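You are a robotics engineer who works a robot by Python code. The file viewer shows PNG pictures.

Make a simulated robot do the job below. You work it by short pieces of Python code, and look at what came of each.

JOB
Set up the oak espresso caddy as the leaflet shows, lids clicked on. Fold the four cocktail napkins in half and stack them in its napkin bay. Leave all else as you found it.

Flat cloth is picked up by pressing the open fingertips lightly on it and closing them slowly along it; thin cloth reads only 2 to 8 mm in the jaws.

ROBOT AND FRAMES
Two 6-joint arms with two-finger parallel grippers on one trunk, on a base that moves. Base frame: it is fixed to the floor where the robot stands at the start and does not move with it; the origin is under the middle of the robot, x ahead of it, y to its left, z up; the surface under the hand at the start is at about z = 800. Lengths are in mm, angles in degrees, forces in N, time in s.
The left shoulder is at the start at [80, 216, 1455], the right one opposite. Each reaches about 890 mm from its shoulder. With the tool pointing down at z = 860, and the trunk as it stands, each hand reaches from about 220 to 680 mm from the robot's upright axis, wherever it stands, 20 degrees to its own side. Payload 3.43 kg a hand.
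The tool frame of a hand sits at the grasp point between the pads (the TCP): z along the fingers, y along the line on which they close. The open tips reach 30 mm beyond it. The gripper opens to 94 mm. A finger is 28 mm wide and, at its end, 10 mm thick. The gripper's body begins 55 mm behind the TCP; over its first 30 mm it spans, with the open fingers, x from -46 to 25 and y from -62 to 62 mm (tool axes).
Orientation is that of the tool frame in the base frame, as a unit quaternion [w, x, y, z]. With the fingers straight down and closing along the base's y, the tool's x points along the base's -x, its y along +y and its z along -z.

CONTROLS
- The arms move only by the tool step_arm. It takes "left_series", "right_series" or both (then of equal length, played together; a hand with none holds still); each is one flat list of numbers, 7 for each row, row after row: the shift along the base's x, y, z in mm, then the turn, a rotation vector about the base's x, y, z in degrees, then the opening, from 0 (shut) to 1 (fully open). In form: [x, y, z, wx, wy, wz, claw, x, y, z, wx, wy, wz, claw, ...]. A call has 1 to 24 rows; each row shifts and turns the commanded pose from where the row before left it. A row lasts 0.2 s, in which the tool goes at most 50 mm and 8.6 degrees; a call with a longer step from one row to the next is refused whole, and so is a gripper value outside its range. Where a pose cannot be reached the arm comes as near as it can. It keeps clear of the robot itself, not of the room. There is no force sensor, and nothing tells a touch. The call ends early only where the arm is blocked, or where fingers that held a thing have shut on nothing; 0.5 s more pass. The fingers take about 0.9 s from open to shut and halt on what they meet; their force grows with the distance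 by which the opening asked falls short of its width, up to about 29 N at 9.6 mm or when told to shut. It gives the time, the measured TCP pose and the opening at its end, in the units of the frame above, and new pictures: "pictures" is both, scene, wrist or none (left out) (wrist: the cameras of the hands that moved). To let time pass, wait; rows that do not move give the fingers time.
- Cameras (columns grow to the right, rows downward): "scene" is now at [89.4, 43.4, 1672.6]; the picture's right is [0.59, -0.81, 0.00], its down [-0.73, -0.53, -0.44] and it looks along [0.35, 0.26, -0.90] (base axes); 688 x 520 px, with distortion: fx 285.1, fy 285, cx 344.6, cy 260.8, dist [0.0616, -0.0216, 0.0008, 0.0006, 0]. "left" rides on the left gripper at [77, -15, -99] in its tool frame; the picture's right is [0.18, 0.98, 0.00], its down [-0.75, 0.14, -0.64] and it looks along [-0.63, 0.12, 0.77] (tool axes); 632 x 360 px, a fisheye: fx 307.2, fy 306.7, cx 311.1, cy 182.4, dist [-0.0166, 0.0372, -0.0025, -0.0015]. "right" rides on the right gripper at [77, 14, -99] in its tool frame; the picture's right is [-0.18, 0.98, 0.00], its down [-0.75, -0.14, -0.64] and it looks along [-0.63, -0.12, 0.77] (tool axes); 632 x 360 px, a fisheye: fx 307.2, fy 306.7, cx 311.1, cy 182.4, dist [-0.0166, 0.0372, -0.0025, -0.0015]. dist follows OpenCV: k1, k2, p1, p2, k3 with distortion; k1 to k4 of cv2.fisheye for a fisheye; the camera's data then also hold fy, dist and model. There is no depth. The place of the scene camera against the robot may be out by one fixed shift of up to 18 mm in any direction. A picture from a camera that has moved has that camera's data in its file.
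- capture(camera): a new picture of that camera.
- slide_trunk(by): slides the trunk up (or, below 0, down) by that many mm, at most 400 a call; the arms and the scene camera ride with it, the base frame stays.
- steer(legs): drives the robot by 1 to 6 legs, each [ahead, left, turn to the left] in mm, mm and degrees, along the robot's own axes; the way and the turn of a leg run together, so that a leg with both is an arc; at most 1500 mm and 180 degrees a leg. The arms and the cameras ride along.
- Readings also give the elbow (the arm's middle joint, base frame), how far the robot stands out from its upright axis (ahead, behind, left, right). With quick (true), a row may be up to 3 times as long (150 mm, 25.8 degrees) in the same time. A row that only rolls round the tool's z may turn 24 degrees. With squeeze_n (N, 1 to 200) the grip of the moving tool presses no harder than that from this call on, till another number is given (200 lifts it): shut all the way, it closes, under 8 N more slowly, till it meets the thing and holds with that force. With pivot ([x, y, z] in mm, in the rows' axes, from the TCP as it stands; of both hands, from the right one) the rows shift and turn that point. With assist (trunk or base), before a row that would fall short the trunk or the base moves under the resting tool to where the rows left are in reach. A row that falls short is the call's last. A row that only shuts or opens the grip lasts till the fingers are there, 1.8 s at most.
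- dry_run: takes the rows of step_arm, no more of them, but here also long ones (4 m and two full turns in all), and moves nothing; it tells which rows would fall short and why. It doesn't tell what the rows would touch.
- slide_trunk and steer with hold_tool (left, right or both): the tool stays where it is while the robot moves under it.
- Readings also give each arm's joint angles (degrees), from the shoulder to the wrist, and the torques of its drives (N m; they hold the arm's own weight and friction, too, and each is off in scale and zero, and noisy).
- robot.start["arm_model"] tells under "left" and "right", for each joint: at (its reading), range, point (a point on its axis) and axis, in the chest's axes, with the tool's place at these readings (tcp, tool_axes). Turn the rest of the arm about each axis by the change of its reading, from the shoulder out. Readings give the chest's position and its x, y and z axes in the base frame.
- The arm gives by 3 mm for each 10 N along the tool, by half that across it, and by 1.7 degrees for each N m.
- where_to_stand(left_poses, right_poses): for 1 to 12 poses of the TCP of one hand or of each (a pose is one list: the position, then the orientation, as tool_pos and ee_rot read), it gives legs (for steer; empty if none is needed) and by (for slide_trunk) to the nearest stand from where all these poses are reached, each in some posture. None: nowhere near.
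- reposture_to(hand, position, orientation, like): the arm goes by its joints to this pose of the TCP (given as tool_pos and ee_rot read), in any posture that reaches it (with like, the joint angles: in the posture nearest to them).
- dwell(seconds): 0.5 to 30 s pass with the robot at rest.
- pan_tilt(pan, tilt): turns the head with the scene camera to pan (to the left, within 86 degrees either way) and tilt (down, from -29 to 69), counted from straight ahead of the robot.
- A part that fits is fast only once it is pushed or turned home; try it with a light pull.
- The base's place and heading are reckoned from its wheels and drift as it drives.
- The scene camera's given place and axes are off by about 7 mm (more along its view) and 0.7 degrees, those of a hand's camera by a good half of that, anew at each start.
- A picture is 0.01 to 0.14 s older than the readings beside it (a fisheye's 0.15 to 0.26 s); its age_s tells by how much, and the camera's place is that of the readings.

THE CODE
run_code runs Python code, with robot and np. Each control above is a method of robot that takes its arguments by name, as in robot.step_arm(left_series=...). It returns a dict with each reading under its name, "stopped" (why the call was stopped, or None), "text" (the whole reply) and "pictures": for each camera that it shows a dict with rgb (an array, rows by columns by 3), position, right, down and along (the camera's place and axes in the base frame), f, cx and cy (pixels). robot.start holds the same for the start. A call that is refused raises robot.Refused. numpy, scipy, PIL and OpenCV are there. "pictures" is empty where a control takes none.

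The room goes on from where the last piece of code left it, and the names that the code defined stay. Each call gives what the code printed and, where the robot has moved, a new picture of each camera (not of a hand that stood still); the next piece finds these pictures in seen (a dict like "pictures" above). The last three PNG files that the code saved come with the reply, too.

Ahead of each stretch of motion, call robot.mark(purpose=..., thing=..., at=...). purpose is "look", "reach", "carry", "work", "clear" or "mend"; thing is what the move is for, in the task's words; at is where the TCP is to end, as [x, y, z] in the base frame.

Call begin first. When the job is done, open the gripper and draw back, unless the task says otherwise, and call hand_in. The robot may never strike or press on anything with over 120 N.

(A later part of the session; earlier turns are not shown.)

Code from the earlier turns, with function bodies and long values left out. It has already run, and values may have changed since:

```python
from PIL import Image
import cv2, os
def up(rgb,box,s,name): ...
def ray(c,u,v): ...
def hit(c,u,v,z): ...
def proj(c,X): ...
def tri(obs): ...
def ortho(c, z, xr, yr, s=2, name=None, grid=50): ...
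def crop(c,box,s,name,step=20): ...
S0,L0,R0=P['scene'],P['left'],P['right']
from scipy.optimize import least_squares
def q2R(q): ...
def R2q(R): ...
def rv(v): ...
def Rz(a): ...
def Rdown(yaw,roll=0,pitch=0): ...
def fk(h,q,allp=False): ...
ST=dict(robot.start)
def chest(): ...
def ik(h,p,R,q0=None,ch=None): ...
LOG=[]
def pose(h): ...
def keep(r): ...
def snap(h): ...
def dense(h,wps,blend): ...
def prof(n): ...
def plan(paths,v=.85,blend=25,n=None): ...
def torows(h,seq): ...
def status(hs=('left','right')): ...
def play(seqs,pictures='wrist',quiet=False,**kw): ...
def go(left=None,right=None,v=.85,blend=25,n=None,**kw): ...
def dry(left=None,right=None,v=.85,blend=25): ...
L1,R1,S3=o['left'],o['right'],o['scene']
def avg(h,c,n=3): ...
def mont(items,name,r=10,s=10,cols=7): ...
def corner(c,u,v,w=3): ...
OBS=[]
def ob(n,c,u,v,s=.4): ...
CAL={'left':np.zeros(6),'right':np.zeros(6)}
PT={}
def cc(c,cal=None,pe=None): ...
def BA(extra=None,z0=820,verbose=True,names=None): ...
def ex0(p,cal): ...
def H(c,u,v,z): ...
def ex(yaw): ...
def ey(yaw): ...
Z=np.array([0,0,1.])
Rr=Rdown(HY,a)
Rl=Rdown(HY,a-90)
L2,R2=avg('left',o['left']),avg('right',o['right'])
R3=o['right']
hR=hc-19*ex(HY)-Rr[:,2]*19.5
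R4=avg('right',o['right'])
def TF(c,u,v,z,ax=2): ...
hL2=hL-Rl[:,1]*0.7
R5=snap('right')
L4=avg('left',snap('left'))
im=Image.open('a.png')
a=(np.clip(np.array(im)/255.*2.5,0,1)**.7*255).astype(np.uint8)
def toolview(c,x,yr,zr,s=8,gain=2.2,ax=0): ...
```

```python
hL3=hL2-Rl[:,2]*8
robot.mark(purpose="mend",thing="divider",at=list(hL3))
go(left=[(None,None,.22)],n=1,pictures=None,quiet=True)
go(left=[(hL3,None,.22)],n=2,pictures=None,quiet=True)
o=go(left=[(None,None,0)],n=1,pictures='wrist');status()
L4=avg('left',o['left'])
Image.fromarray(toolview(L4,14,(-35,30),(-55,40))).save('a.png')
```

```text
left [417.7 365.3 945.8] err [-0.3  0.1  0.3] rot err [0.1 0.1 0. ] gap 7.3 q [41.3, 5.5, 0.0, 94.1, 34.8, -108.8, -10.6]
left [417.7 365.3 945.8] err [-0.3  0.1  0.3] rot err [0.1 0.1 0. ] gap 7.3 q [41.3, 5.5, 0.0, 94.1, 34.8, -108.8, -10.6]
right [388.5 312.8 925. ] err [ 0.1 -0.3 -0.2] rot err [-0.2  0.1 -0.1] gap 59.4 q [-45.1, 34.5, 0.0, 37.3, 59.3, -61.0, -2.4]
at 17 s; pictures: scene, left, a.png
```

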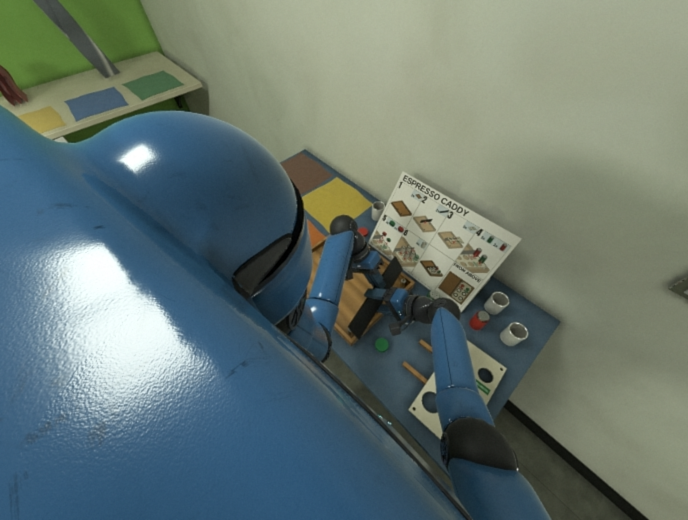

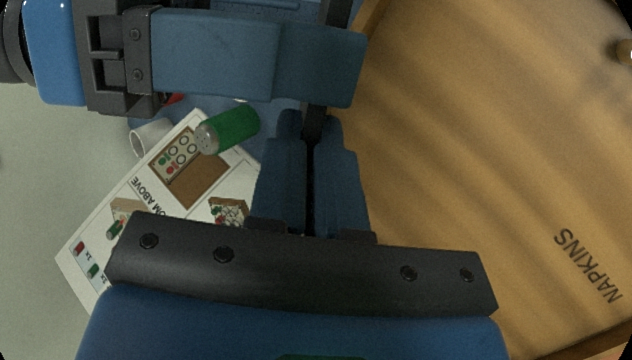

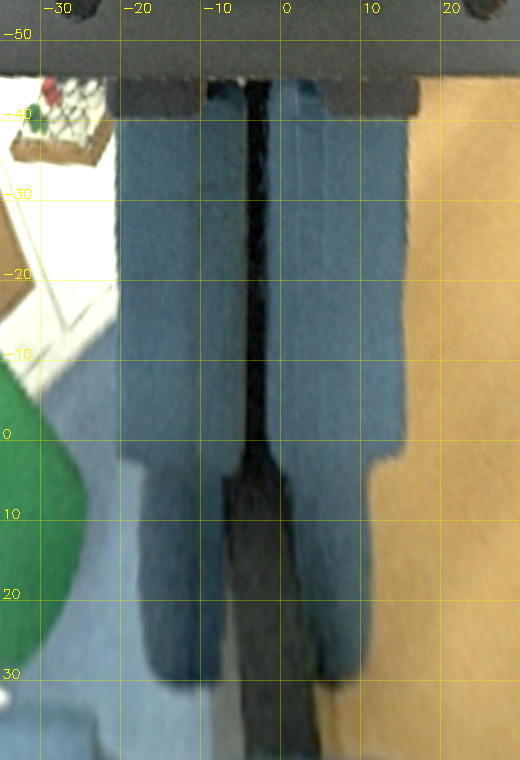

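```python
def gray(c):
    if 'g' not in c or c.get('g_of') is not c['rgb']:
        c['g']=cv2.cvtColor(np.ascontiguousarray(c['rgb']),cv2.COLOR_RGB2GRAY).astype(np.float32);c['g_of']=c['rgb']
    return c['g']
def hand_mask(c):
    m=np.zeros((360,632),np.uint8)
    g=c.get('gap',94)
    k=cc(c)
    for sg in(1,-1):
        pts=np.array([[x,sg*y,z] for x in(-16,17) for y in(g/2-4,g/2+17) for z in(-55,33)])
        uv=proj(k,pts@c['tR'].T+c['tp']);cv2.fillConvexPoly(m,cv2.convexHull(uv.astype(np.int32)),255)
    P_=np.array([(128,205),(320,228),(482,244),(505,300),(520,360),(68,360),(95,265)])
    if c['cam']=='right': P_=np.array([(120,244),(300,232),(500,203),(534,275),(565,360),(78,360),(90,310)])
    cv2.fillPoly(m,[P_],255)
    yy,xx=np.mgrid[:360,:632];m[np.hypot(xx-311,yy-182)>338]=255
    if 'xmask' in c: m|=c['xmask']
    return m
for c,g in((L0,94),(R0,94),(L1,85),(R1,90),(L2,42),(R2,73.5),(R3,59.4),(R4,59.4),(L4,7.3)): c['gap']=g
L4['xmask']=np.zeros((360,632),np.uint8);L4['xmask'][:122,:375]=255
def patch(c,X,e1,e2,r,st):
    a=np.arange(-r,r+1e-6,st);A,B=np.meshgrid(a,a)
    uv=proj(cc(c),X+A.ravel()[:,None]*e1+B.ravel()[:,None]*e2).astype(np.float32)
    U,V=uv[:,0].reshape(A.shape),uv[:,1].reshape(A.shape)
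    if 'mask' not in c: c['mask']=hand_mask(c)
    bad=cv2.remap(c['mask'],U,V,cv2.INTER_NEAREST,borderValue=255)>0
    return cv2.remap(gray(c),U,V,cv2.INTER_CUBIC),bad
def match(A,B,X,nrm,r=14,sr=8,st=.5):
    e1=np.cross(nrm,[0,1,.01]);e1/=np.linalg.norm(e1);e2=np.cross(nrm,e1)
    a,ba=patch(A,X,e1,e2,r,st);b,bb=patch(B,X,e1,e2,r+sr,st)
    if ba.any(): return None
    a=cv2.GaussianBlur(a,(0,0),1.2/st*.7);b=cv2.GaussianBlur(b,(0,0),1.2/st*.7)
    cr=cv2.matchTemplate(b,a,cv2.TM_CCOEFF_NORMED);i,j=np.unravel_index(cr.argmax(),cr.shape)
    if min(i,j)<2 or max(i,j)>cr.shape[0]-3 or bb[i:i+a.shape[0],j:j+a.shape[1]].any(): return None
    w=cr[i-1:i+2,j-1:j+2];gx=(w[1,2]-w[1,0])/2;gy=(w[2,1]-w[0,1])/2
    Hs=np.array([[w[1,2]+w[1,0]-2*w[1,1],(w[2,2]+w[0,0]-w[0,2]-w[2,0])/4],[(w[2,2]+w[0,0]-w[0,2]-w[2,0])/4,w[2,1]+w[0,1]-2*w[1,1]]])
    ev=np.linalg.eigvalsh(-Hs)
    if ev[0]<=0 or ev[0]/ev[1]<.15: return None
    d=-np.linalg.solve(Hs,[gx,gy])
    Xb=X+((j+d[0])*st-sr)*e1+((i+d[1])*st-sr)*e2
    return proj(cc(B),Xb)[0],cr[i,j]
T=lambda *o: tri([(cc(c),u,v) for c,u,v in o])
lp=[T((L0,319,194.5),(R1,548.5,291),(R2,584,297)),T((L0,343,203),(R1,561,293.5),(R2,598,299)),T((L0,80,201),(L1,82,263.5),(L2,170.5,145.5)),T((L0,89.5,202),(L1,92.5,266.5),(L2,177.5,153)),T((L0,61,328),(L2,88,228)),T((L0,81,146),(L1,80,206.5),(L2,203,96.5))]
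for a in lp: print(a)
Q=np.array([a[0] for a in lp]);LP0=Q.mean(0);LN=np.linalg.svd(Q-LP0)[2][2];LN*=np.sign(LN[2]);print(LP0,LN*100,(Q-LP0)@LN)
```

```text
(array([602.9, 509. , 857.8]), [array([ 0.6, -1.2]), array([0.1, 0.8]), array([-0.6,  0.1])])
(array([602.9, 535.9, 866.6]), [array([ 0.6, -1.1]), array([0.2, 0.5]), array([-0.6,  0.3])])
(array([660.8, 197. , 879.2]), [array([-1.1,  0.9]), array([-0.3,  1.6]), array([ 2.7, -1.3])])
(array([658.2, 214.8, 879.2]), [array([-0.9,  0.8]), array([-0.9,  1.5]), array([ 2.9, -0.8])])
(array([ 733.9,  211.6, 1028.6]), [array([-1.8,  1.1]), array([1.9, 0.2])])
(array([625.7, 163.3, 807.1]), [array([-1. ,  0.9]), array([-0.2,  1.1]), array([ 2.1, -0.9])])
[647.4 305.3 886.4] [-88.1 -12.9  45.5] [-0.2  0.3 -1.1 -1.1  0.7  1.4]
at 17 s; pictures: none, as the robot has not moved
```

```python
def planehit(c,u,v,P0,N):
    k=cc(c);d=ray(k,u,v);return k['position']+d*((P0-k['position'])@N)/(d@N)
def automatch(tag,refs,others,P0,N,inside,maxn=40,r=14,thr=.88,q=.03):
    got=[]
    for A in refs:
        if 'mask' not in A: A['mask']=hand_mask(A)
        pts=cv2.goodFeaturesToTrack(cv2.GaussianBlur(gray(A),(0,0),1),400,q,9,mask=255-A['mask'],blockSize=7)
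        n=0
        for (u,v), in pts:
            X=planehit(A,u,v,P0,N)
            if not inside(X) or any(np.linalg.norm(X-g)<r*1.3 for g in got): continue
            ms=[(B,match(A,B,X,N,r=r)) for B in others if B is not A];ms=[(B,m) for B,m in ms if m and m[1]>thr]
            if not ms: continue
            nm=f'{tag}{len(got)}';got.append(X);PT[nm]=X;ob(nm,A,float(u),float(v),.35)
            for B,m in ms: ob(nm,B,*m[0],.35)
            n+=1
            if n>=maxn: break
    return got
def inleaf(X): 
    t=(X-LP0)@ey(8.3); return 815<X[2]<1080 and -135<t<255
ALL=[L0,L1,L2,L4,R0,R1,R2]
g=automatch('lf',[L2,L0,R0,R2],ALL,LP0,LN,inleaf,12,r=13)
def innap(X): return 340<X[0]<400 and 505<X[1]<625
g2=automatch('nk',[L2],ALL,np.array([0,0,806.]),Z,innap,6,r=10,thr=.8,q=.005)
print(len(g),len(g2));from collections import Counter;print(Counter(o[1] for o in OBS))
it=[('pinNL',L2,605.3,34.7),('pegN1',L2,621,49),('seatNL',L2,599.7,34),('seatFR',L2,301,164.5),('pinFR',L2,296,169),('gtop',L2,210,125),('hFL',L2,183,32.5),('hFR',L2,141.5,9.5),('pFL',L2,187,42),('dFR',L2,197,52),
('seatFR',R0,612,131),('pinFR',R0,618,136),('pinNR',R1,575.5,91),('seatNR',R1,566.5,85),('pinFL',R1,562,254),('pegF1',R1,566,250),('pegF2',R1,574,249),('pinFL',R2,605,252),('pegF1',R2,609,247),('pegF2',R2,617,246),('pinFL',L0,304.7,123),('cNL',R0,274,100),('cNR',R0,216,124.5),('cFR',R0,226,141),('cNL',R2,149,209.5),('cNR',R2,103,215),('cFR',R2,113,229),('sFL',R2,241.5,214),('rtop',L2,146,92),('rtop',L0,32,172),('rtop',L1,33,229)]
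mont(it,'a.png',r=12,s=8,cols=8)
```

```text
24 6
Counter({0: 34, 3: 18, 6: 17, 4: 15, 14: 13, 1: 12, 5: 11})
at 17 s; pictures: a.png
```

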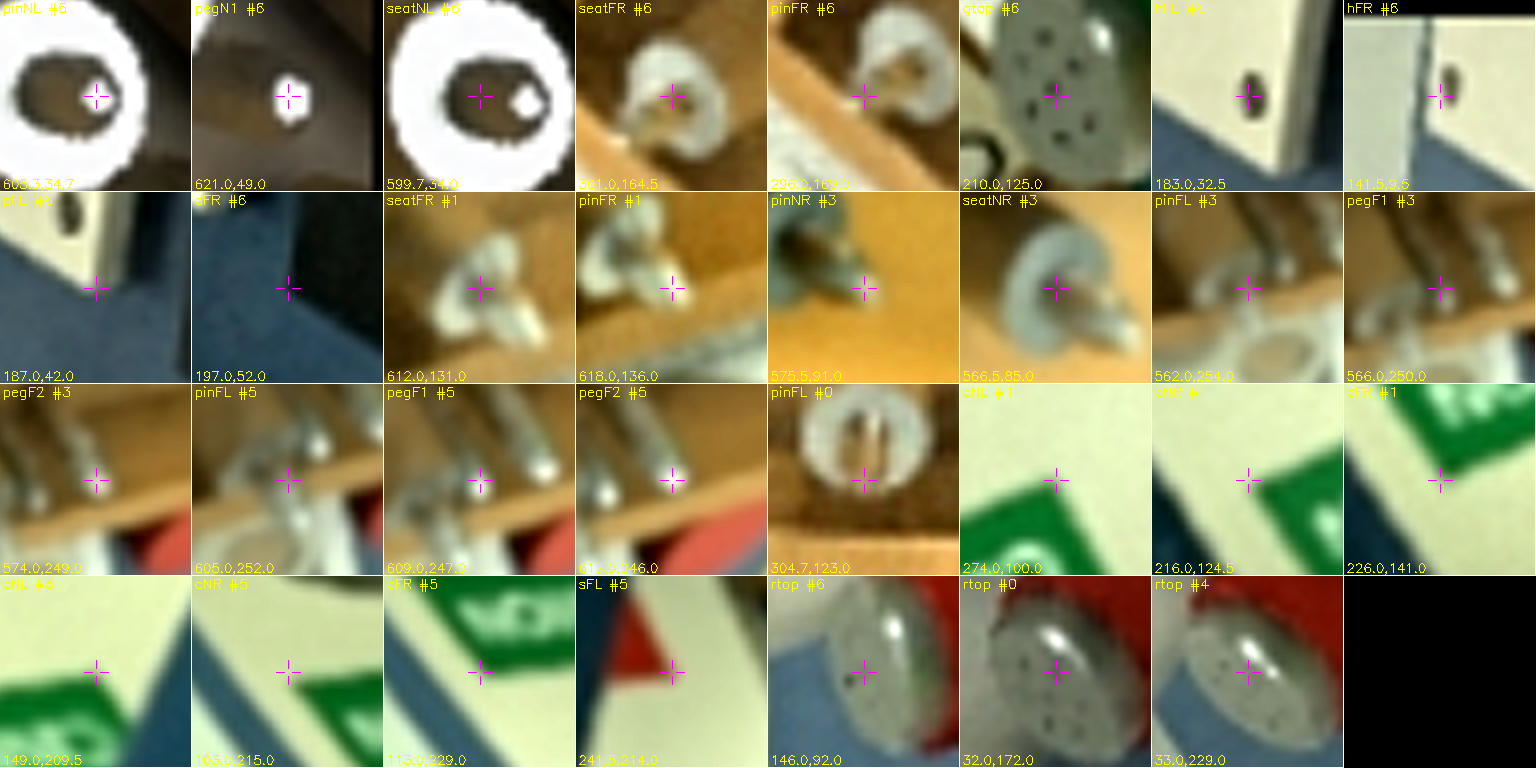

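```python
for a in [('pinNL',L2,605.5,34.9),('pegN1',L2,621.3,49.4),('seatFR',L2,301.5,164.8),('gtop',L2,210.2,124.2),('hFL',L2,183.5,32.3),('hFR',L2,142.7,8.2),('pFL',L2,186.5,42.3),('dFR',L2,196.8,53.3),
('seatFR',R0,611.3,130.8),('pinNR',R1,576,91.4,.6),('seatNR',R1,566.3,85.2),('pegF1',R1,566.6,251.3,.6),('pegF2',R1,574.2,248.8,.6),('pinFL',R2,606.7,257,.7),('pegF1',R2,608.9,247.7,.6),('pegF2',R2,617,245.7,.6),('pinFL',L0,304.7,123.3,.7),('cNL',R0,274,100),('cNR',R0,216.5,125.3),('cFR',R0,226.5,141.2),('cNL',R2,149.2,209.8),('cNR',R2,103.5,216.3),('cFR',R2,113,229),('sFL',R2,241.8,214.8),('pinFR',R0,619,137,.7),('pinFR',L2,295.8,168.6,.7),('seatNL',L2,599.6,34.2)]: ob(*a)
# finger features: pixel of tool-frame points, from the rectified side views
def tf2px(c,X): return proj(cc(c),c['tR']@np.array(X,float)+c['tp'])[0]
FING=[(L4,tf2px(L4,(14,-2.95,-40)),None,-40),(L4,tf2px(L4,(14,-3.05,0)),None,0)]
TIPS=[(L2,(265.5,105),(354,120),42.0),(L0,(212.5,98),(401.5,130.5),94.1),(R0,(206,126),(405,90.5),94.1),(R2,(225,121),(382.5,94.5),73.5)]
def TFc(c,cal,u,v,z,ax):
    k=cc(c,cal,np.zeros(6));o=c['tR'].T@(k['position']-c['tp']);d=c['tR'].T@ray(k,u,v);return o+d*(z-o[ax])/d[ax]
def fingcons(cal):
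    r=[]
    for c,px,_,z in FING: r.append(TFc(c,cal[c['cam']],*px,14,0)[1]/.25)
    for c,a,b,g in TIPS:
        A=TFc(c,cal[c['cam']],*a,30,2);B=TFc(c,cal[c['cam']],*b,30,2)
        r+=[(A[1]+B[1])/2/.4,((A[0]+B[0])/2-14)/1.0,(B[1]-A[1]-g)/1.2,(A[0]-B[0])/1.]
    return r
def traycons(p):
    r=[(p['pegF1'][2]-p[n][2])/.2 for n in('pegF2','pegN1','pegN2')]
    r+=[(p['seatFL'][2]-p[n][2])/.2 for n in('seatFR','seatNL','seatNR')]
    r+=[(p['pinFL'][2]-p[n][2])/.2 for n in('pinFR','pinNL','pinNR')]
    for k in('FL','FR','NL','NR'): r+=list((p['pin'+k][:2]-p['seat'+k][:2])/.15)
    r+=list((p['seatFL']-p['seatNL']-p['seatFR']+p['seatNR'])[:2]/.2)
    a=p['seatFL']-p['seatNL'];b=p['seatFL']-p['seatFR'];r.append(a@b/np.linalg.norm(a)/.15)
    return r
def ex1(p,cal):
    r=ex0(p,cal)+fingcons(cal)+traycons(p)
    r+=[(p[n][2]-p['sFL'][2])/.3 for n in('cNL','cNR','cFR','hFR','hNL','hNR')]
    r+=[(np.linalg.norm(p['hFL']-p['hNL'])-np.linalg.norm(p['seatFL']-p['seatNL']))/.3,(np.linalg.norm(p['hFL']-p['hFR'])-np.linalg.norm(p['seatFL']-p['seatFR']))/.3,(np.linalg.norm(p['hNL']-p['hNR'])-np.linalg.norm(p['seatFL']-p['seatFR']))/.3]
    return r
SINGLE=['pegN2','seatFL','seatNL','seatNR','pinNR','hNL','hNR']
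BA(ex1,z0=826,names=SINGLE,verbose=[n for n in set(o[0] for o in OBS) if n[:2] not in('lf',)])
print(np.array(fingcons(CAL)))
```

```text
resid pegF2 3 [0.1 1.1]
cost 39.0 L [ 2.23  1.82 -2.05  0.02 -0.2  -0.04] [0.78 0.33 0.89 0.12 0.12 0.12] 
R [-4.37  0.79  3.27 -0.15 -0.2  -0.11] [0.75 0.51 0.97 0.14 0.16 0.11]
sNL [463.   83.4 818.4] [0.9 0.5 1.2]
sFL [480.1  86.8 818.3] [0.9 0.5 1.2]
sNR [475.2  28.9 818.3] [1.  0.6 1.2]
sFR [491.9  32.6 818.4] [1.  0.6 1.2]
hFL [552.8 101.5 818.2] [1.1 0.6 1.2]
hFR [581.1 -23.6 818.3] [1.3 0.9 1.3]
hNL [303.1  45.7 818.4] [0.8 0.6 1.2]
hNR [331.4 -79.3 818.3] [1.  0.8 1.2]
pFL [562.6 113.9 818.4] [1.1 0.6 1.2]
dFL [545.7 199.8 819.6] [1.1 0.7 1.2]
dFR [559.9 142.  819.6] [1.2 1.  1.2]
yNL [441.1 961.8 799.1] [1.9 4.6 3.1]
wc [405.7 960.6 799.1] [1.8 4.6 3.1]
oc [411.6 951.5 799.2] [1.8 4.5 3.1]
gtop [573.7 248.4 869.5] [1.  0.6 1. ]
pegF1 [524.7 499.6 837. ] [1.2 0.8 1.3]
pegF2 [522.3 517.1 837. ] [1.2 0.8 1.3]
pegN1 [265.  461.8 837.1] [0.8 0.7 1.4]
pegN2 [262.7 479.7 837. ] [0.9 0.8 1.4]
pinNL [270.6 445.1 850. ] [0.8 0.6 1.1]
seatFL [523.8 481.6 837.8] [1.  0.6 1.1]
nk0 [379.1 544.5 812.2] [1.7 3.6 5.9]
nk1 [368.3 611.3 812.8] [1.6 5.5 6.2]
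nk2 [383.8 530.8 811.6] [1.8 3.2 5.8]
nk3 [376.8 589.3 812.7] [1.7 4.8 6.1]
nk4 [375.4 573.2 812.4] [1.7 4.4 6. ]
nk5 [388.4 557.  812.3] [1.9 3.9 5.9]
seatFR [542.2 354.6 837.8] [1.  0.6 1.1]
pinNR [288.9 318.1 850. ] [0.8 0.6 1.1]
seatNR [288.9 318.1 837.8] [0.7 0.6 1.1]
pinFL [523.8 481.6 850. ] [1.1 0.6 1.1]
cNL [480.    9.  818.4] [1.  0.7 1.2]
cNR [492.  -45.  818.3] [1.  0.9 1.2]
cFR [509.  -42.  818.3] [1.1 0.9 1.2]
pinFR [542.1 354.6 850. ] [1.  0.6 1.1]
seatNL [270.6 445.  837.8] [0.8 0.6 1.1]
[ 0.2  0.3  0.9 -0.2  1.   0.3 -1.1  0.1  0.2  1.1  0.1 -0.2  1.2 -0.7
 -0.2 -0.2  0.8  0.3]
at 17 s; pictures: none, as the robot has not moved
```

```python
n=(H(R1,357.8,10.8,819.6)+H(R1,272,25.2,819.6))/2;f=(PT['dFL']+PT['dFR'])/2
dC=(n+f)/2;print(dC,np.linalg.norm(f-n));sR=(dC-R3['tp'])@ex(12.7)
pr,Rr_=pose('right');pl,Rl_=pose('left')
dcen=pr-Rr_[:,0]*sR+Rr_[:,2]*(836.6-815.6)
dT=Rl_.T@(dcen-pl);print('divider centre in left tool',dT,sR)
TY=8.22
slot=(PT['pegF1']+PT['pegF2']+PT['pegN1']+PT['pegN2'])/4
tL=slot+ex(TY)*dT[0];print(tL)
robot.mark(purpose="clear",thing="divider",at=list(hR-Rr[:,2]*55))
go(right=[(None,None,.82)],n=1,pictures=None,quiet=True)
go(right=[(hR-Rr[:,2]*55,None,.82)],v=.6,pictures=None,quiet=True)
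robot.mark(purpose="carry",thing="divider",at=[tL[0],tL[1],878])
o=go(left=[((tL[0],tL[1]-25,945),Rdown(TY+1,-4),0),((tL[0],tL[1],922),Rdown(TY),0)],v=.6,blend=25,pictures='both')
L5,R6=avg('left',o['left']),avg('right',o['right']);S4=o['scene']
crop(L5,(0,0,632,360),2.5,'a.png');crop(R6,(0,0,632,360),2.5,'b.png')
```

```text
[413.3 139.4 819.6] 286.11148306478873
divider centre in left tool [24.2  1.9 38.8] 22.565744548940454
[417.6 493.  837. ]
left [417.5 493.4 922.4] err [-0.1  0.4  0.4] rot err [-0.2  0.1  0.2] gap 7.3 q [39.5, 13.1, 0.0, 86.6, 0.1, -99.9, -31.0]
Traceback (most recent call last):
  File "code26", line 15, in <module>
    L5,R6=avg('left',o['left']),avg('right',o['right']);S4=o['scene']
                                            ~^^^^^^^^^
KeyError: 'right'
at 22 s; pictures: scene, right, left
```

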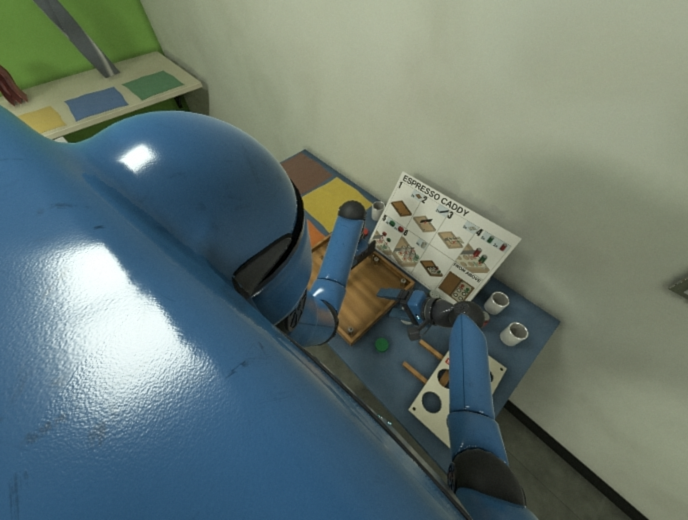

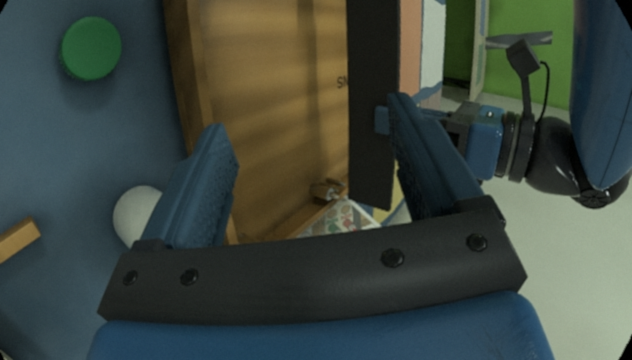

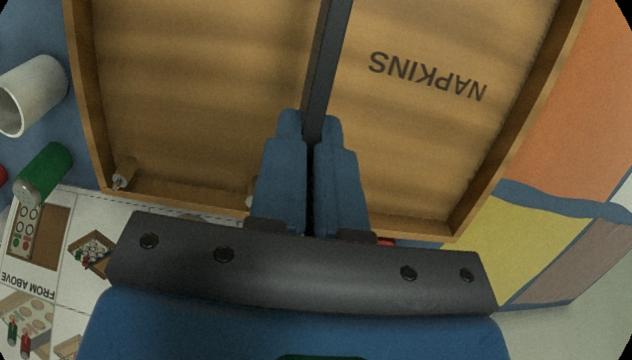

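```python
L5=avg('left',o['left']);R6=avg('right',snap('right'));L5['gap']=7.3;R6['gap']=77
def sideview(c,P0,e1,e2,r1,r2,s=5,gain=1.8,grid=10):
    a=np.arange(r1[0],r1[1],1/s);b=np.arange(r2[1],r2[0],-1/s);A,B=np.meshgrid(a,b)
    uv=proj(cc(c),P0+A.ravel()[:,None]*e1+B.ravel()[:,None]*e2).astype(np.float32)
    im=cv2.remap(np.ascontiguousarray(c['rgb']),uv[:,0].reshape(A.shape),uv[:,1].reshape(A.shape),cv2.INTER_CUBIC)
    im=(np.clip(im/255.*gain,0,1)**.8*255).astype(np.uint8)
    ov=im.copy()
    for z in range(int(np.ceil(r2[0]/grid))*grid,int(r2[1]),grid):
        r=int(round((r2[1]-z)*s));cv2.line(ov,(0,r),(im.shape[1],r),(255,255,0),1)
    for y in range(int(np.ceil(r1[0]/grid))*grid,int(r1[1]),grid):
        r=int(round((y-r1[0])*s));cv2.line(ov,(r,0),(r,im.shape[0]),(255,255,0),1)
    im=cv2.addWeighted(ov,.25,im,.75,0)
    for z in range(int(np.ceil(r2[0]/grid))*grid,int(r2[1]),grid): cv2.putText(im,str(z),(2,int((r2[1]-z)*s)-2),0,.42,(255,255,0),1)
    for y in range(int(np.ceil(r1[0]/grid))*grid,int(r1[1]),grid): cv2.putText(im,str(y),(int((y-r1[0])*s)+2,12),0,.42,(255,255,0),1)
    return im
def sv(im,n): Image.fromarray(im).save(n)
P0=np.r_[slot[:2],0]-4*ey(TY)
sv(sideview(R6,P0,ex(TY),Z,(-110,170),(800,940),5.5),'a.png')
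sv(toolview(L5,8,(-25,25),(0,85),10,ax=2),'b.png')
crop(R6,(295,160,405,230),12,'c.png',5)
```

```text
at 22 s; pictures: a.png, b.png, c.png
```

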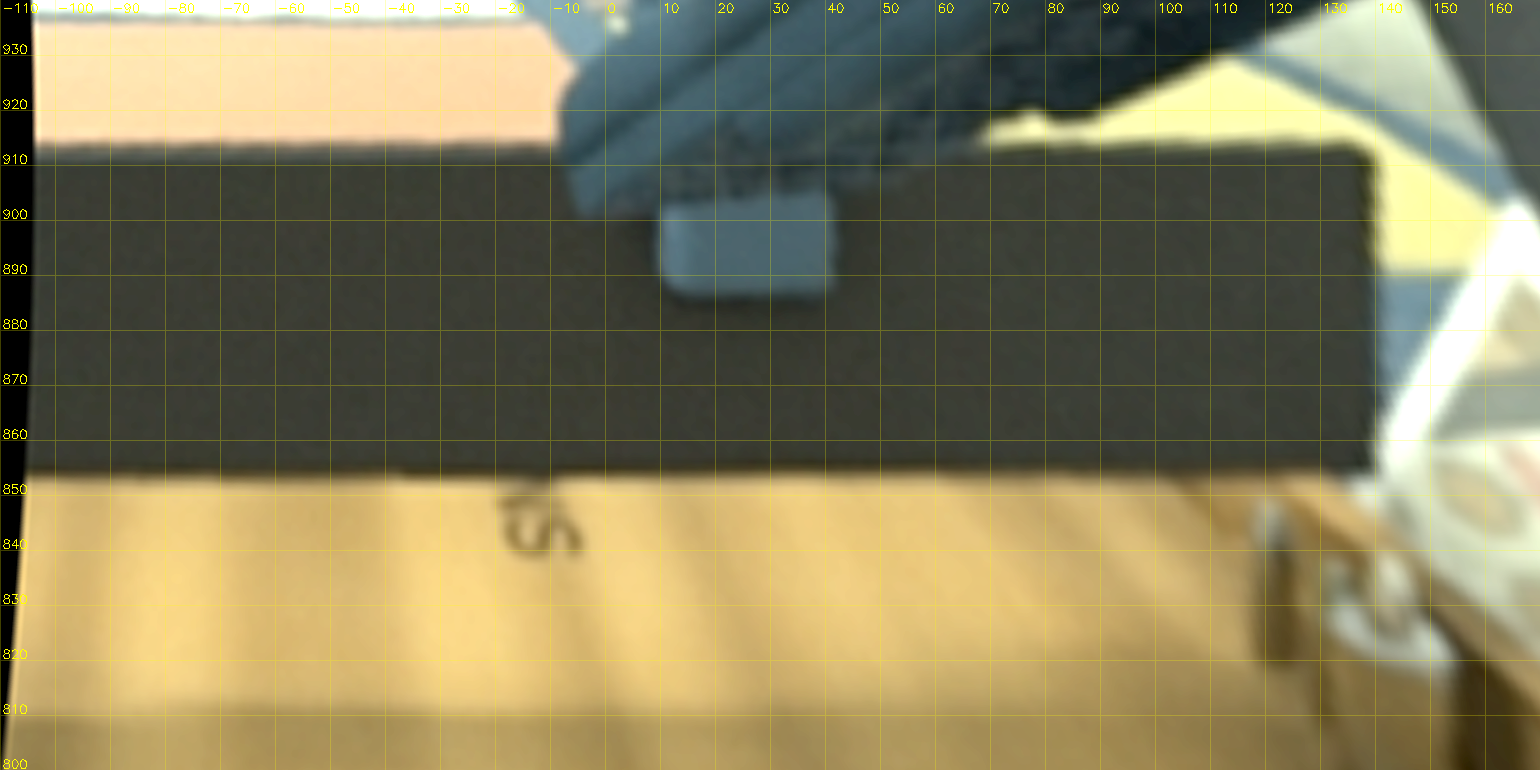

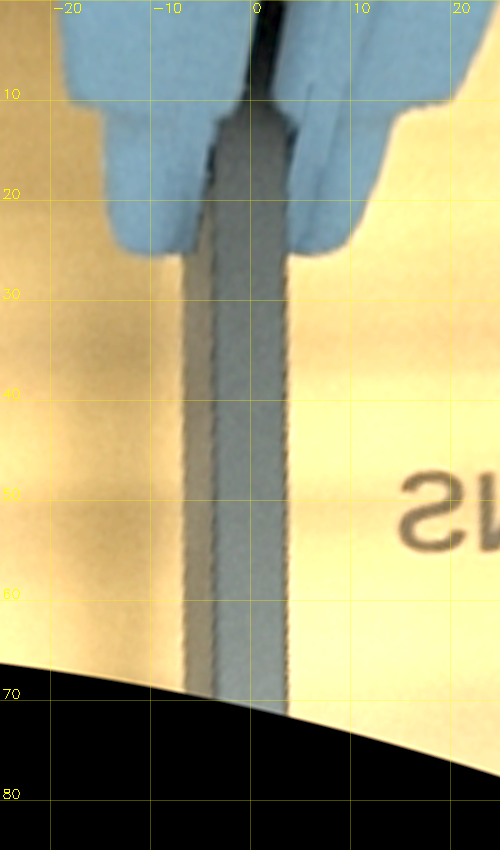

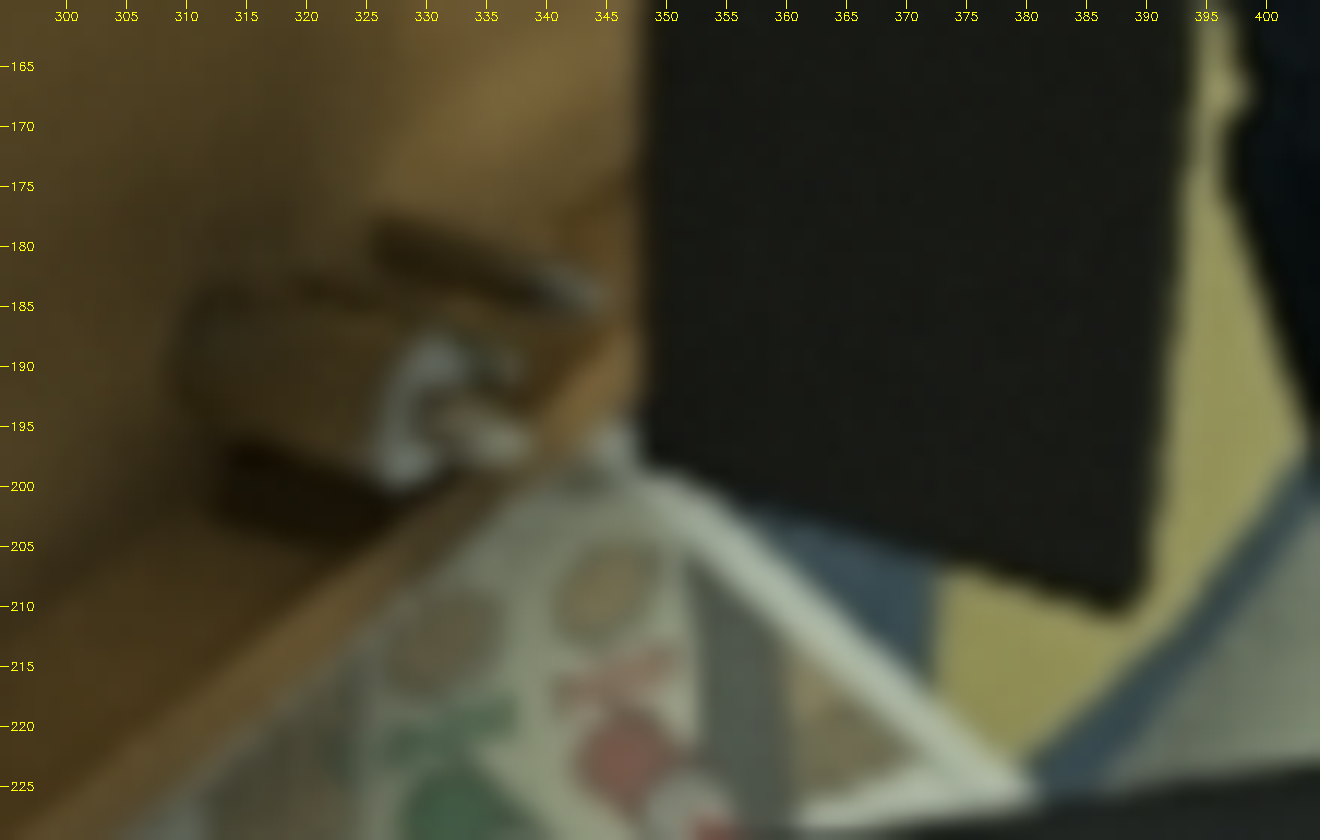

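```python
OBS[:]=[o for o in OBS if o[0][:2] not in('nk','lf')]
for k in list(PT):
    if k[:2] in('nk','lf'): del PT[k]
for c in LOG: c.pop('mask',None)
L5['xmask']=np.zeros((360,632),np.uint8);L5['xmask'][:130,295:360]=255
R6['xmask']=np.zeros((360,632),np.uint8);R6['xmask'][:213,346:]=255
lfs=T((L0,319,194.5),(R1,548.5,291),(R2,584,297))[0],T((L0,80,201),(L1,82,263.5),(L2,170.5,145.5))[0],T((L0,61,328),(L2,88,228))[0]
LP0=np.mean(lfs,0);LN=np.cross(lfs[1]-lfs[0],lfs[2]-lfs[0]);LN/=np.linalg.norm(LN)*np.sign(LN[2])
ALL=[L0,L1,L2,L4,L5,R0,R1,R2,R6]
g=automatch('lf',[L2,L5,L0,R0,R2],ALL,LP0,LN,inleaf,10,r=13)
g2=automatch('nk',[L5],ALL,np.array([0,0,810.]),Z,innap,6,r=10,thr=.8,q=.005)
ob('pegF2',R6,343.6,184.3,.6);ob('pegF1',R6,336.5,190,.8);ob('pinFL',R6,337.7,196.6,.6)
def ex2(p,cal):
    nk=[n for n in p if n[:2]=='nk'];return ex1(p,cal)+[(p[n][2]-p[nk[0]][2])/.2 for n in nk[1:]]
BA(ex2,z0=826,names=SINGLE,verbose=['pegF1','pegF2','pegN1','pegN2','nk0','pinFL','pinFR','pinNL','pinNR','seatFL','hFL','hFR','hNL','hNR','yNL','gtop'])
slot=(PT['pegF1']+PT['pegF2']+PT['pegN1']+PT['pegN2'])/4
d=PT['pegF1']+PT['pegF2']-PT['pegN1']-PT['pegN2'];print(slot,np.degrees(np.arctan2(d[1],d[0])))
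def TS(X): X=np.array(X)-np.r_[slot[:2],0];return np.array([X@ex(TY),X@ey(TY),X[2]])
for uv in[(348.2,198),(389,211.5)]: print(TS(planehit(R6,*uv,pose('left')[0]-4*ey(TY),ey(TY))))
print('tcp',TS(pose('left')[0]))
print('rim inner far-left',TS(T((L0,479,141),(L5,454.5,235.5))[0]))
S0_=np.r_[slot[:2],0]
sv(sideview(L5,S0_+Z*828,-ey(TY),ex(TY),(-220,220),(60,180),3.5,1.3),'a.png')
sv(sideview(L1,S0_+Z*828,-ey(TY),ex(TY),(-220,220),(-180,-60),3.5,1.3),'b.png')
sv(sideview(L0,S0_+Z*828,-ey(TY),ex(TY),(-220,220),(60,180),3.5,1.3),'c.png')
```

```text
resid pegF2 3 [0.1 1.1]
cost 42.1 L [ 2.56  1.74 -2.65  0.02 -0.19 -0.05] [0.67 0.31 0.72 0.11 0.1  0.1 ] 
R [-3.88  0.84  2.55 -0.16 -0.23 -0.11] [0.67 0.49 0.87 0.13 0.14 0.1 ]
hFL [552.4 101.6 819. ] [1.  0.6 1. ]
hFR [580.7 -23.5 819.1] [1.2 0.8 1.1]
hNL [302.7  45.8 819.1] [0.8 0.6 1.1]
hNR [331.  -79.2 819. ] [0.9 0.8 1.1]
yNL [440.6 961.6 800.1] [1.6 4.3 2.8]
gtop [573.3 248.5 870.3] [0.9 0.5 0.9]
pegF1 [524.  499.5 838.2] [1.  0.7 1.1]
pegF2 [521.6 517.  838.2] [1.  0.8 1.1]
pegN1 [264.6 461.9 838.3] [0.7 0.6 1.1]
pegN2 [262.2 479.6 838.2] [0.8 0.7 1.1]
pinNL [270.2 445.2 851. ] [0.7 0.5 0.9]
seatFL [523.4 481.7 838.7] [0.9 0.6 0.9]
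pinNR [288.4 318.3 851. ] [0.7 0.6 0.9]
pinFL [523.4 481.7 850.9] [0.9 0.6 0.9]
pinFR [541.6 354.8 850.9] [0.9 0.5 0.9]
nk0 [368.2 615.9 810.4] [0.9 1.4 1.8]
[393.1 489.5 838.2] 8.228036290728614
[141.2  -3.6 853.4]
[141.8  -3.6 912.8]
tcp [ 24.7   0.4 922.4]
rim inner far-left [145.9 181.2 831.5]
at 22 s; pictures: a.png, b.png, c.png
```

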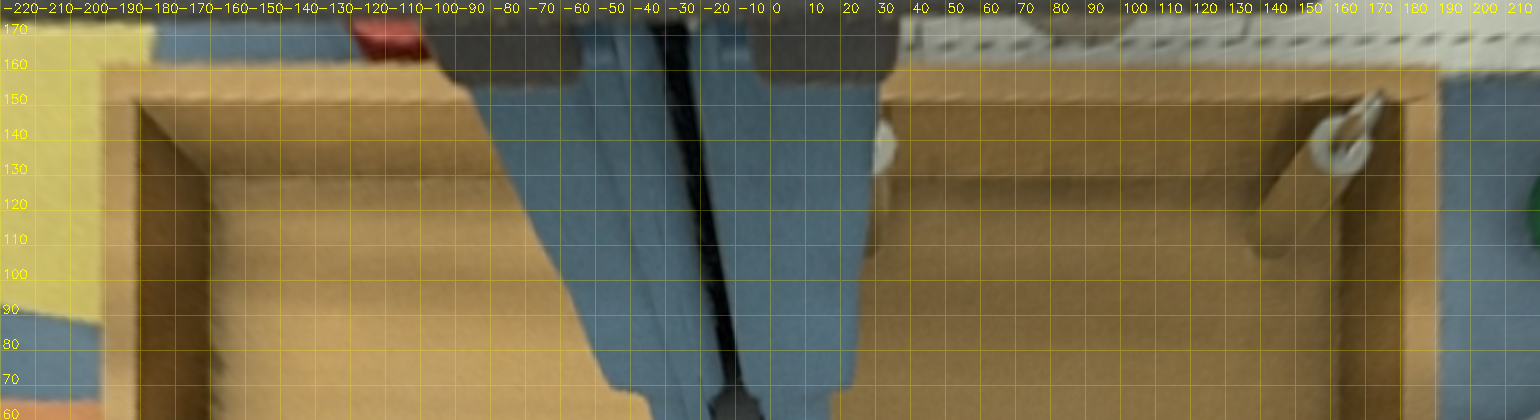

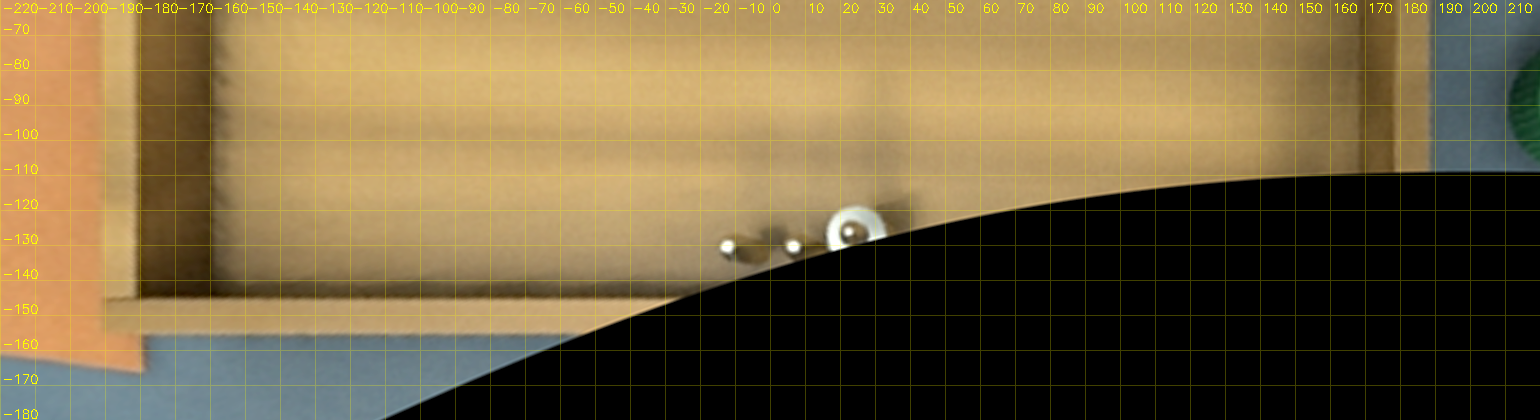

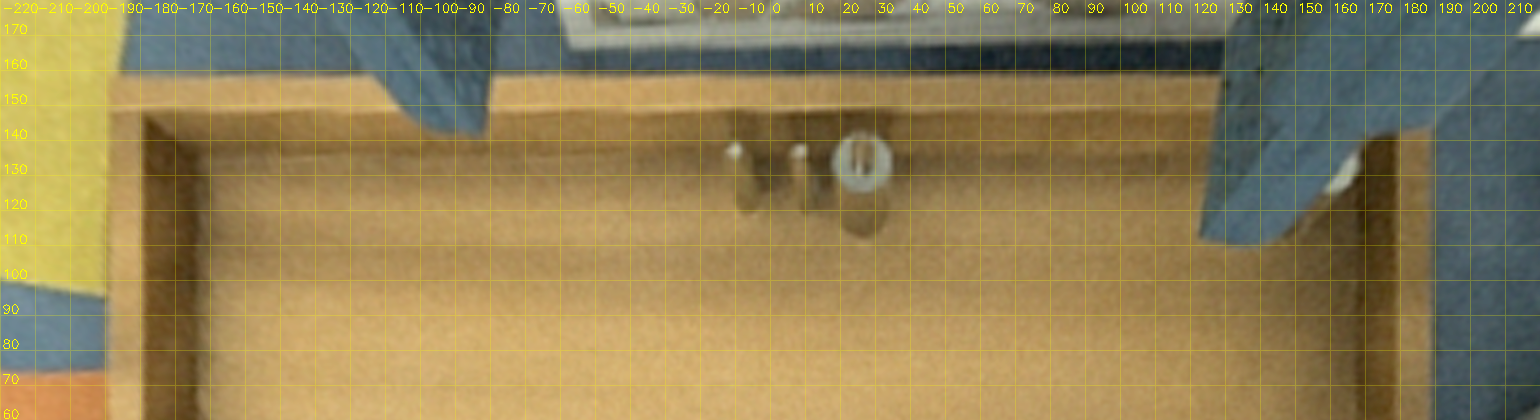

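```python
tL=np.r_[(slot+ex(TY)*24.8)[:2],0]
robot.mark(purpose="work",thing="divider",at=[tL[0],tL[1],878])
print(ST['left_joint torques'])
o=go(left=[(tL+Z*895,Rdown(TY),0)],n=5,pictures=None);print(ST['left_joint torques'])
if abs(pose('left')[0][2]-895)<1.2:
    o=go(left=[(tL+Z*877,Rdown(TY),0)],n=4,pictures='wrist');print(ST['left_joint torques'])
R7=avg('right',snap('right'))
sv(sideview(R7,np.r_[slot[:2],0]-4*ey(TY),ex(TY),Z,(-110,170),(790,900),5.5),'a.png')
```

```text
[-0.38, 12.5, 0.3, 7.39, 0.12, -0.16, -0.02]
left [418.  493.  895.3] err [ 0.4 -0.1  0.3] rot err [-0.4  0.2  0.2] gap 7.3 q [39.4, 13.1, 0.0, 81.7, 0.1, -95.1, -31.0]
[0.27, 12.26, 0.6, 7.51, 0.18, -0.14, -0.06]
left [417.7 493.4 880.5] err [0.1 0.3 3.5] rot err [-0.2  0.1  0.2] gap 7.3 q [39.5, 13.4, 0.0, 78.6, 0.1, -92.2, -31.1]
[-0.89, 10.15, 0.32, 5.87, 0.11, -0.02, 0.08]
at 24 s; pictures: scene, left, a.png
```

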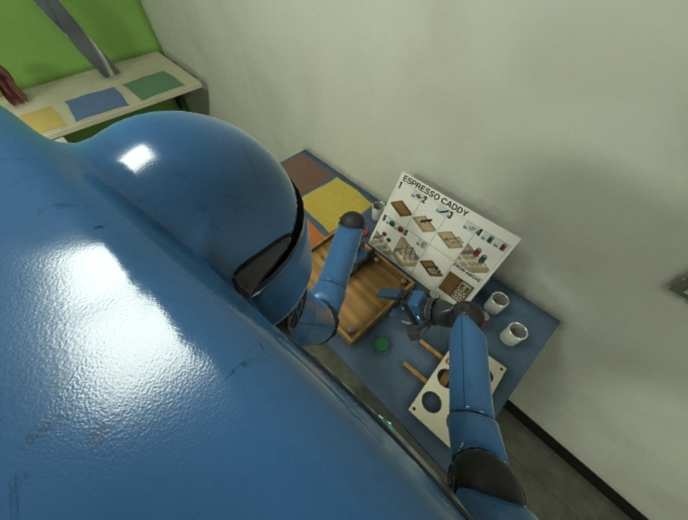

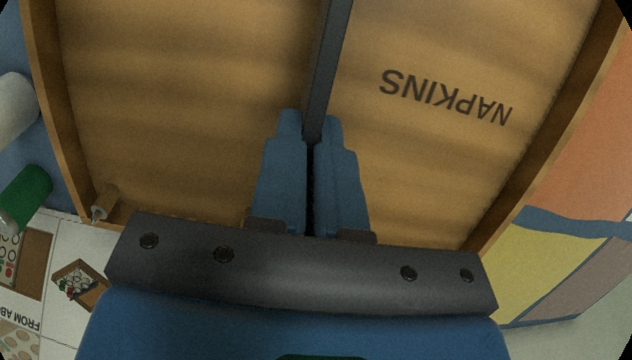

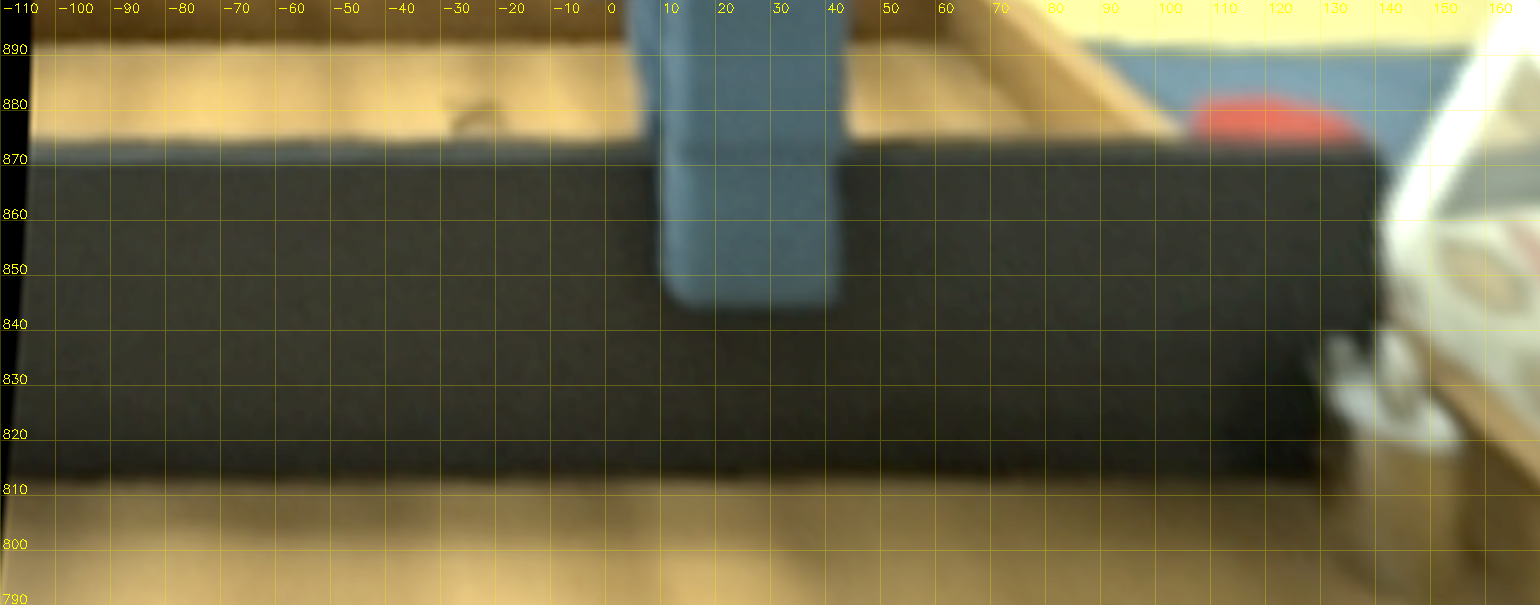

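```python
o=go(left=[(tL+Z*873,Rdown(TY),0)],n=2,pictures='wrist');print(ST['left_joint torques'])
L6=avg('left',o['left']);L6['gap']=7.3;L6['xmask']=L5['xmask']
for n in [k for k in PT if k[:2]=='nk']:
    m=match(L5,L6,PT[n],Z,r=10)
    if m and m[1]>.85: ob(n,L6,*m[0],.35)
def ex3(p,cal): return ex2(p,cal)
BA(ex3,z0=826,names=SINGLE,verbose=['nk0','pegF1','seatFL','hFL','yNL'])
```

```text
left [417.8 493.1 880.5] err [0.2 0.  7.5] rot err [0.1 0.1 0.2] gap 7.3 q [39.4, 13.5, 0.0, 78.3, -0.1, -92.0, -31.0]
[-0.68, 7.63, 0.83, 3.87, 0.2, 0.24, -0.03]
  resid pegF2 3 [0.1 1.1]
cost 42.5 L [ 2.59  1.7  -2.71  0.01 -0.19 -0.06] [0.66 0.3  0.71 0.1  0.1  0.09] 
R [-3.88  0.8   2.54 -0.17 -0.23 -0.12] [0.67 0.48 0.87 0.13 0.14 0.1 ]
hFL [552.4 101.7 818.9] [1.  0.6 1. ]
yNL [440.4 961.6 800.3] [1.6 4.3 2.8]
pegF1 [524.  499.6 838.3] [1.  0.7 1.1]
seatFL [523.3 481.8 838.7] [0.9 0.6 0.9]
nk0 [368.1 615.9 810.6] [0.8 1.3 1.7]
at 25 s; pictures: scene
```

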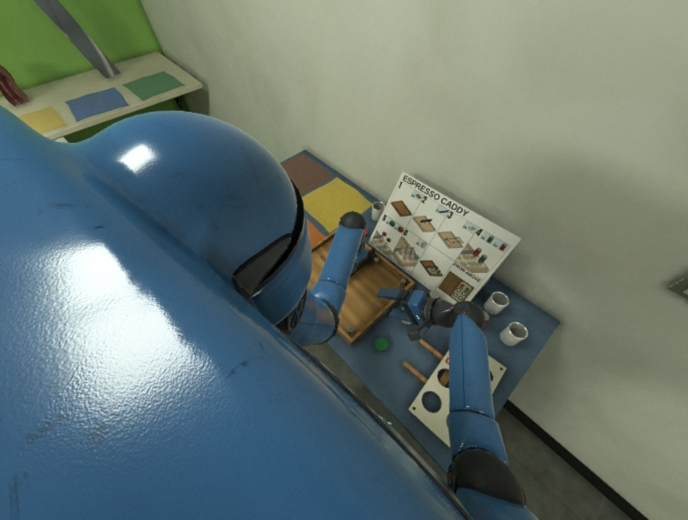

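```python
pc=(PT['hFL']+PT['hFR']+PT['hNL']+PT['hNR'])/4
d=PT['hFL']+PT['hFR']-PT['hNL']-PT['hNR'];PY=np.degrees(np.arctan2(d[1],d[0]));print(pc,PY)
ims=[sideview(c,pc,-ey(PY),ex(PY),(-85,85),(-150,150),3,1.2) for c in(R0,R1,R2)]
sv(np.hstack(ims),'a.png')
def fitcirc(c,C,r,nrm=None,sign=1,w=3.5,ang=None,ch=None,minq=.35):
    # strongest radial edge near a circle in a level plane; sign=+1: brighter outside
    k=cc(c);g=gray(c) if ch is None else ch;C=np.array(C,float)
    if c['cam']!='scene' and 'mask' not in c: c['mask']=hand_mask(c)
    for it in range(3):
        th=np.radians(np.arange(0,360,5) if ang is None else ang);rr=np.arange(r-w,r+w,.15)
        X=C+np.cos(th)[:,None,None]*rr[None,:,None]*[1,0,0]+np.sin(th)[:,None,None]*rr[None,:,None]*[0,1,0]
        uv=proj(k,X.reshape(-1,3)).astype(np.float32).reshape(len(th),-1,2)
        I=cv2.remap(g,uv[...,0],uv[...,1],cv2.INTER_CUBIC)
        bad=(cv2.remap(c['mask'],uv[...,0],uv[...,1],cv2.INTER_NEAREST,borderValue=255)>0).any(1) if 'mask' in c else np.zeros(len(th),bool)
        G=np.gradient(cv2.GaussianBlur(I,(9,1),2),axis=1);G=np.abs(G) if sign==0 else G*sign
        j=G[:,2:-2].argmax(1)+2;q=G.max(1);ok=~bad;ok&=q>minq*np.percentile(q[ok],80)
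        pts=X[np.arange(len(th)),j][ok][:,:2]
        s=least_squares(lambda x:np.linalg.norm(pts-x[:2],axis=1)-x[2],[C[0],C[1],r],loss='cauchy',f_scale=.4)
        C[:2]=s.x[:2];r=s.x[2];w=max(w*.7,2)
    return C,r,int(ok.sum()),float(np.median(np.abs(s.fun)))
def PS(X): X=X-pc;return np.array([X@ex(PY),X@ey(PY)])
for c,L in((R0,[(-3,38,27),(-3,-38,27),(80,38,21),(80,-38,21)]),(R1,[(-84,38,27),(-84,-38,27),(-3,38,27)]),(R2,[(-84,38,27),(-84,-38,27),(-3,-38,27),(-3,38,27)])):
    for s,t,r in L:
        C,r,n,e=fitcirc(c,pc+ex(PY)*s+ey(PY)*t,r);print(c['id'],PS(C),round(r,1),n,round(e,2))
```

```text
[441.7  11.2 819. ] 12.600265146954365
1 [-0.4 37.9] 26.7 62 0.21
1 [  0.1 -38.2] 26.9 72 0.1
1 [81.8 38. ] 20.9 71 0.18
1 [ 82.  -38.2] 20.9 72 0.22
3 [-82.1  38. ] 26.7 50 0.18
3 [-81.9 -37.8] 26.9 63 0.17
3 [-0.3 37.7] 27.1 44 0.17
5 [-81.9  38.1] 26.9 72 0.1
5 [-81.7 -37.6] 26.9 72 0.1
5 [ -0.1 -37.8] 26.8 72 0.16
5 [-0.  38.2] 27.2 30 0.09
at 25 s; pictures: a.png
```

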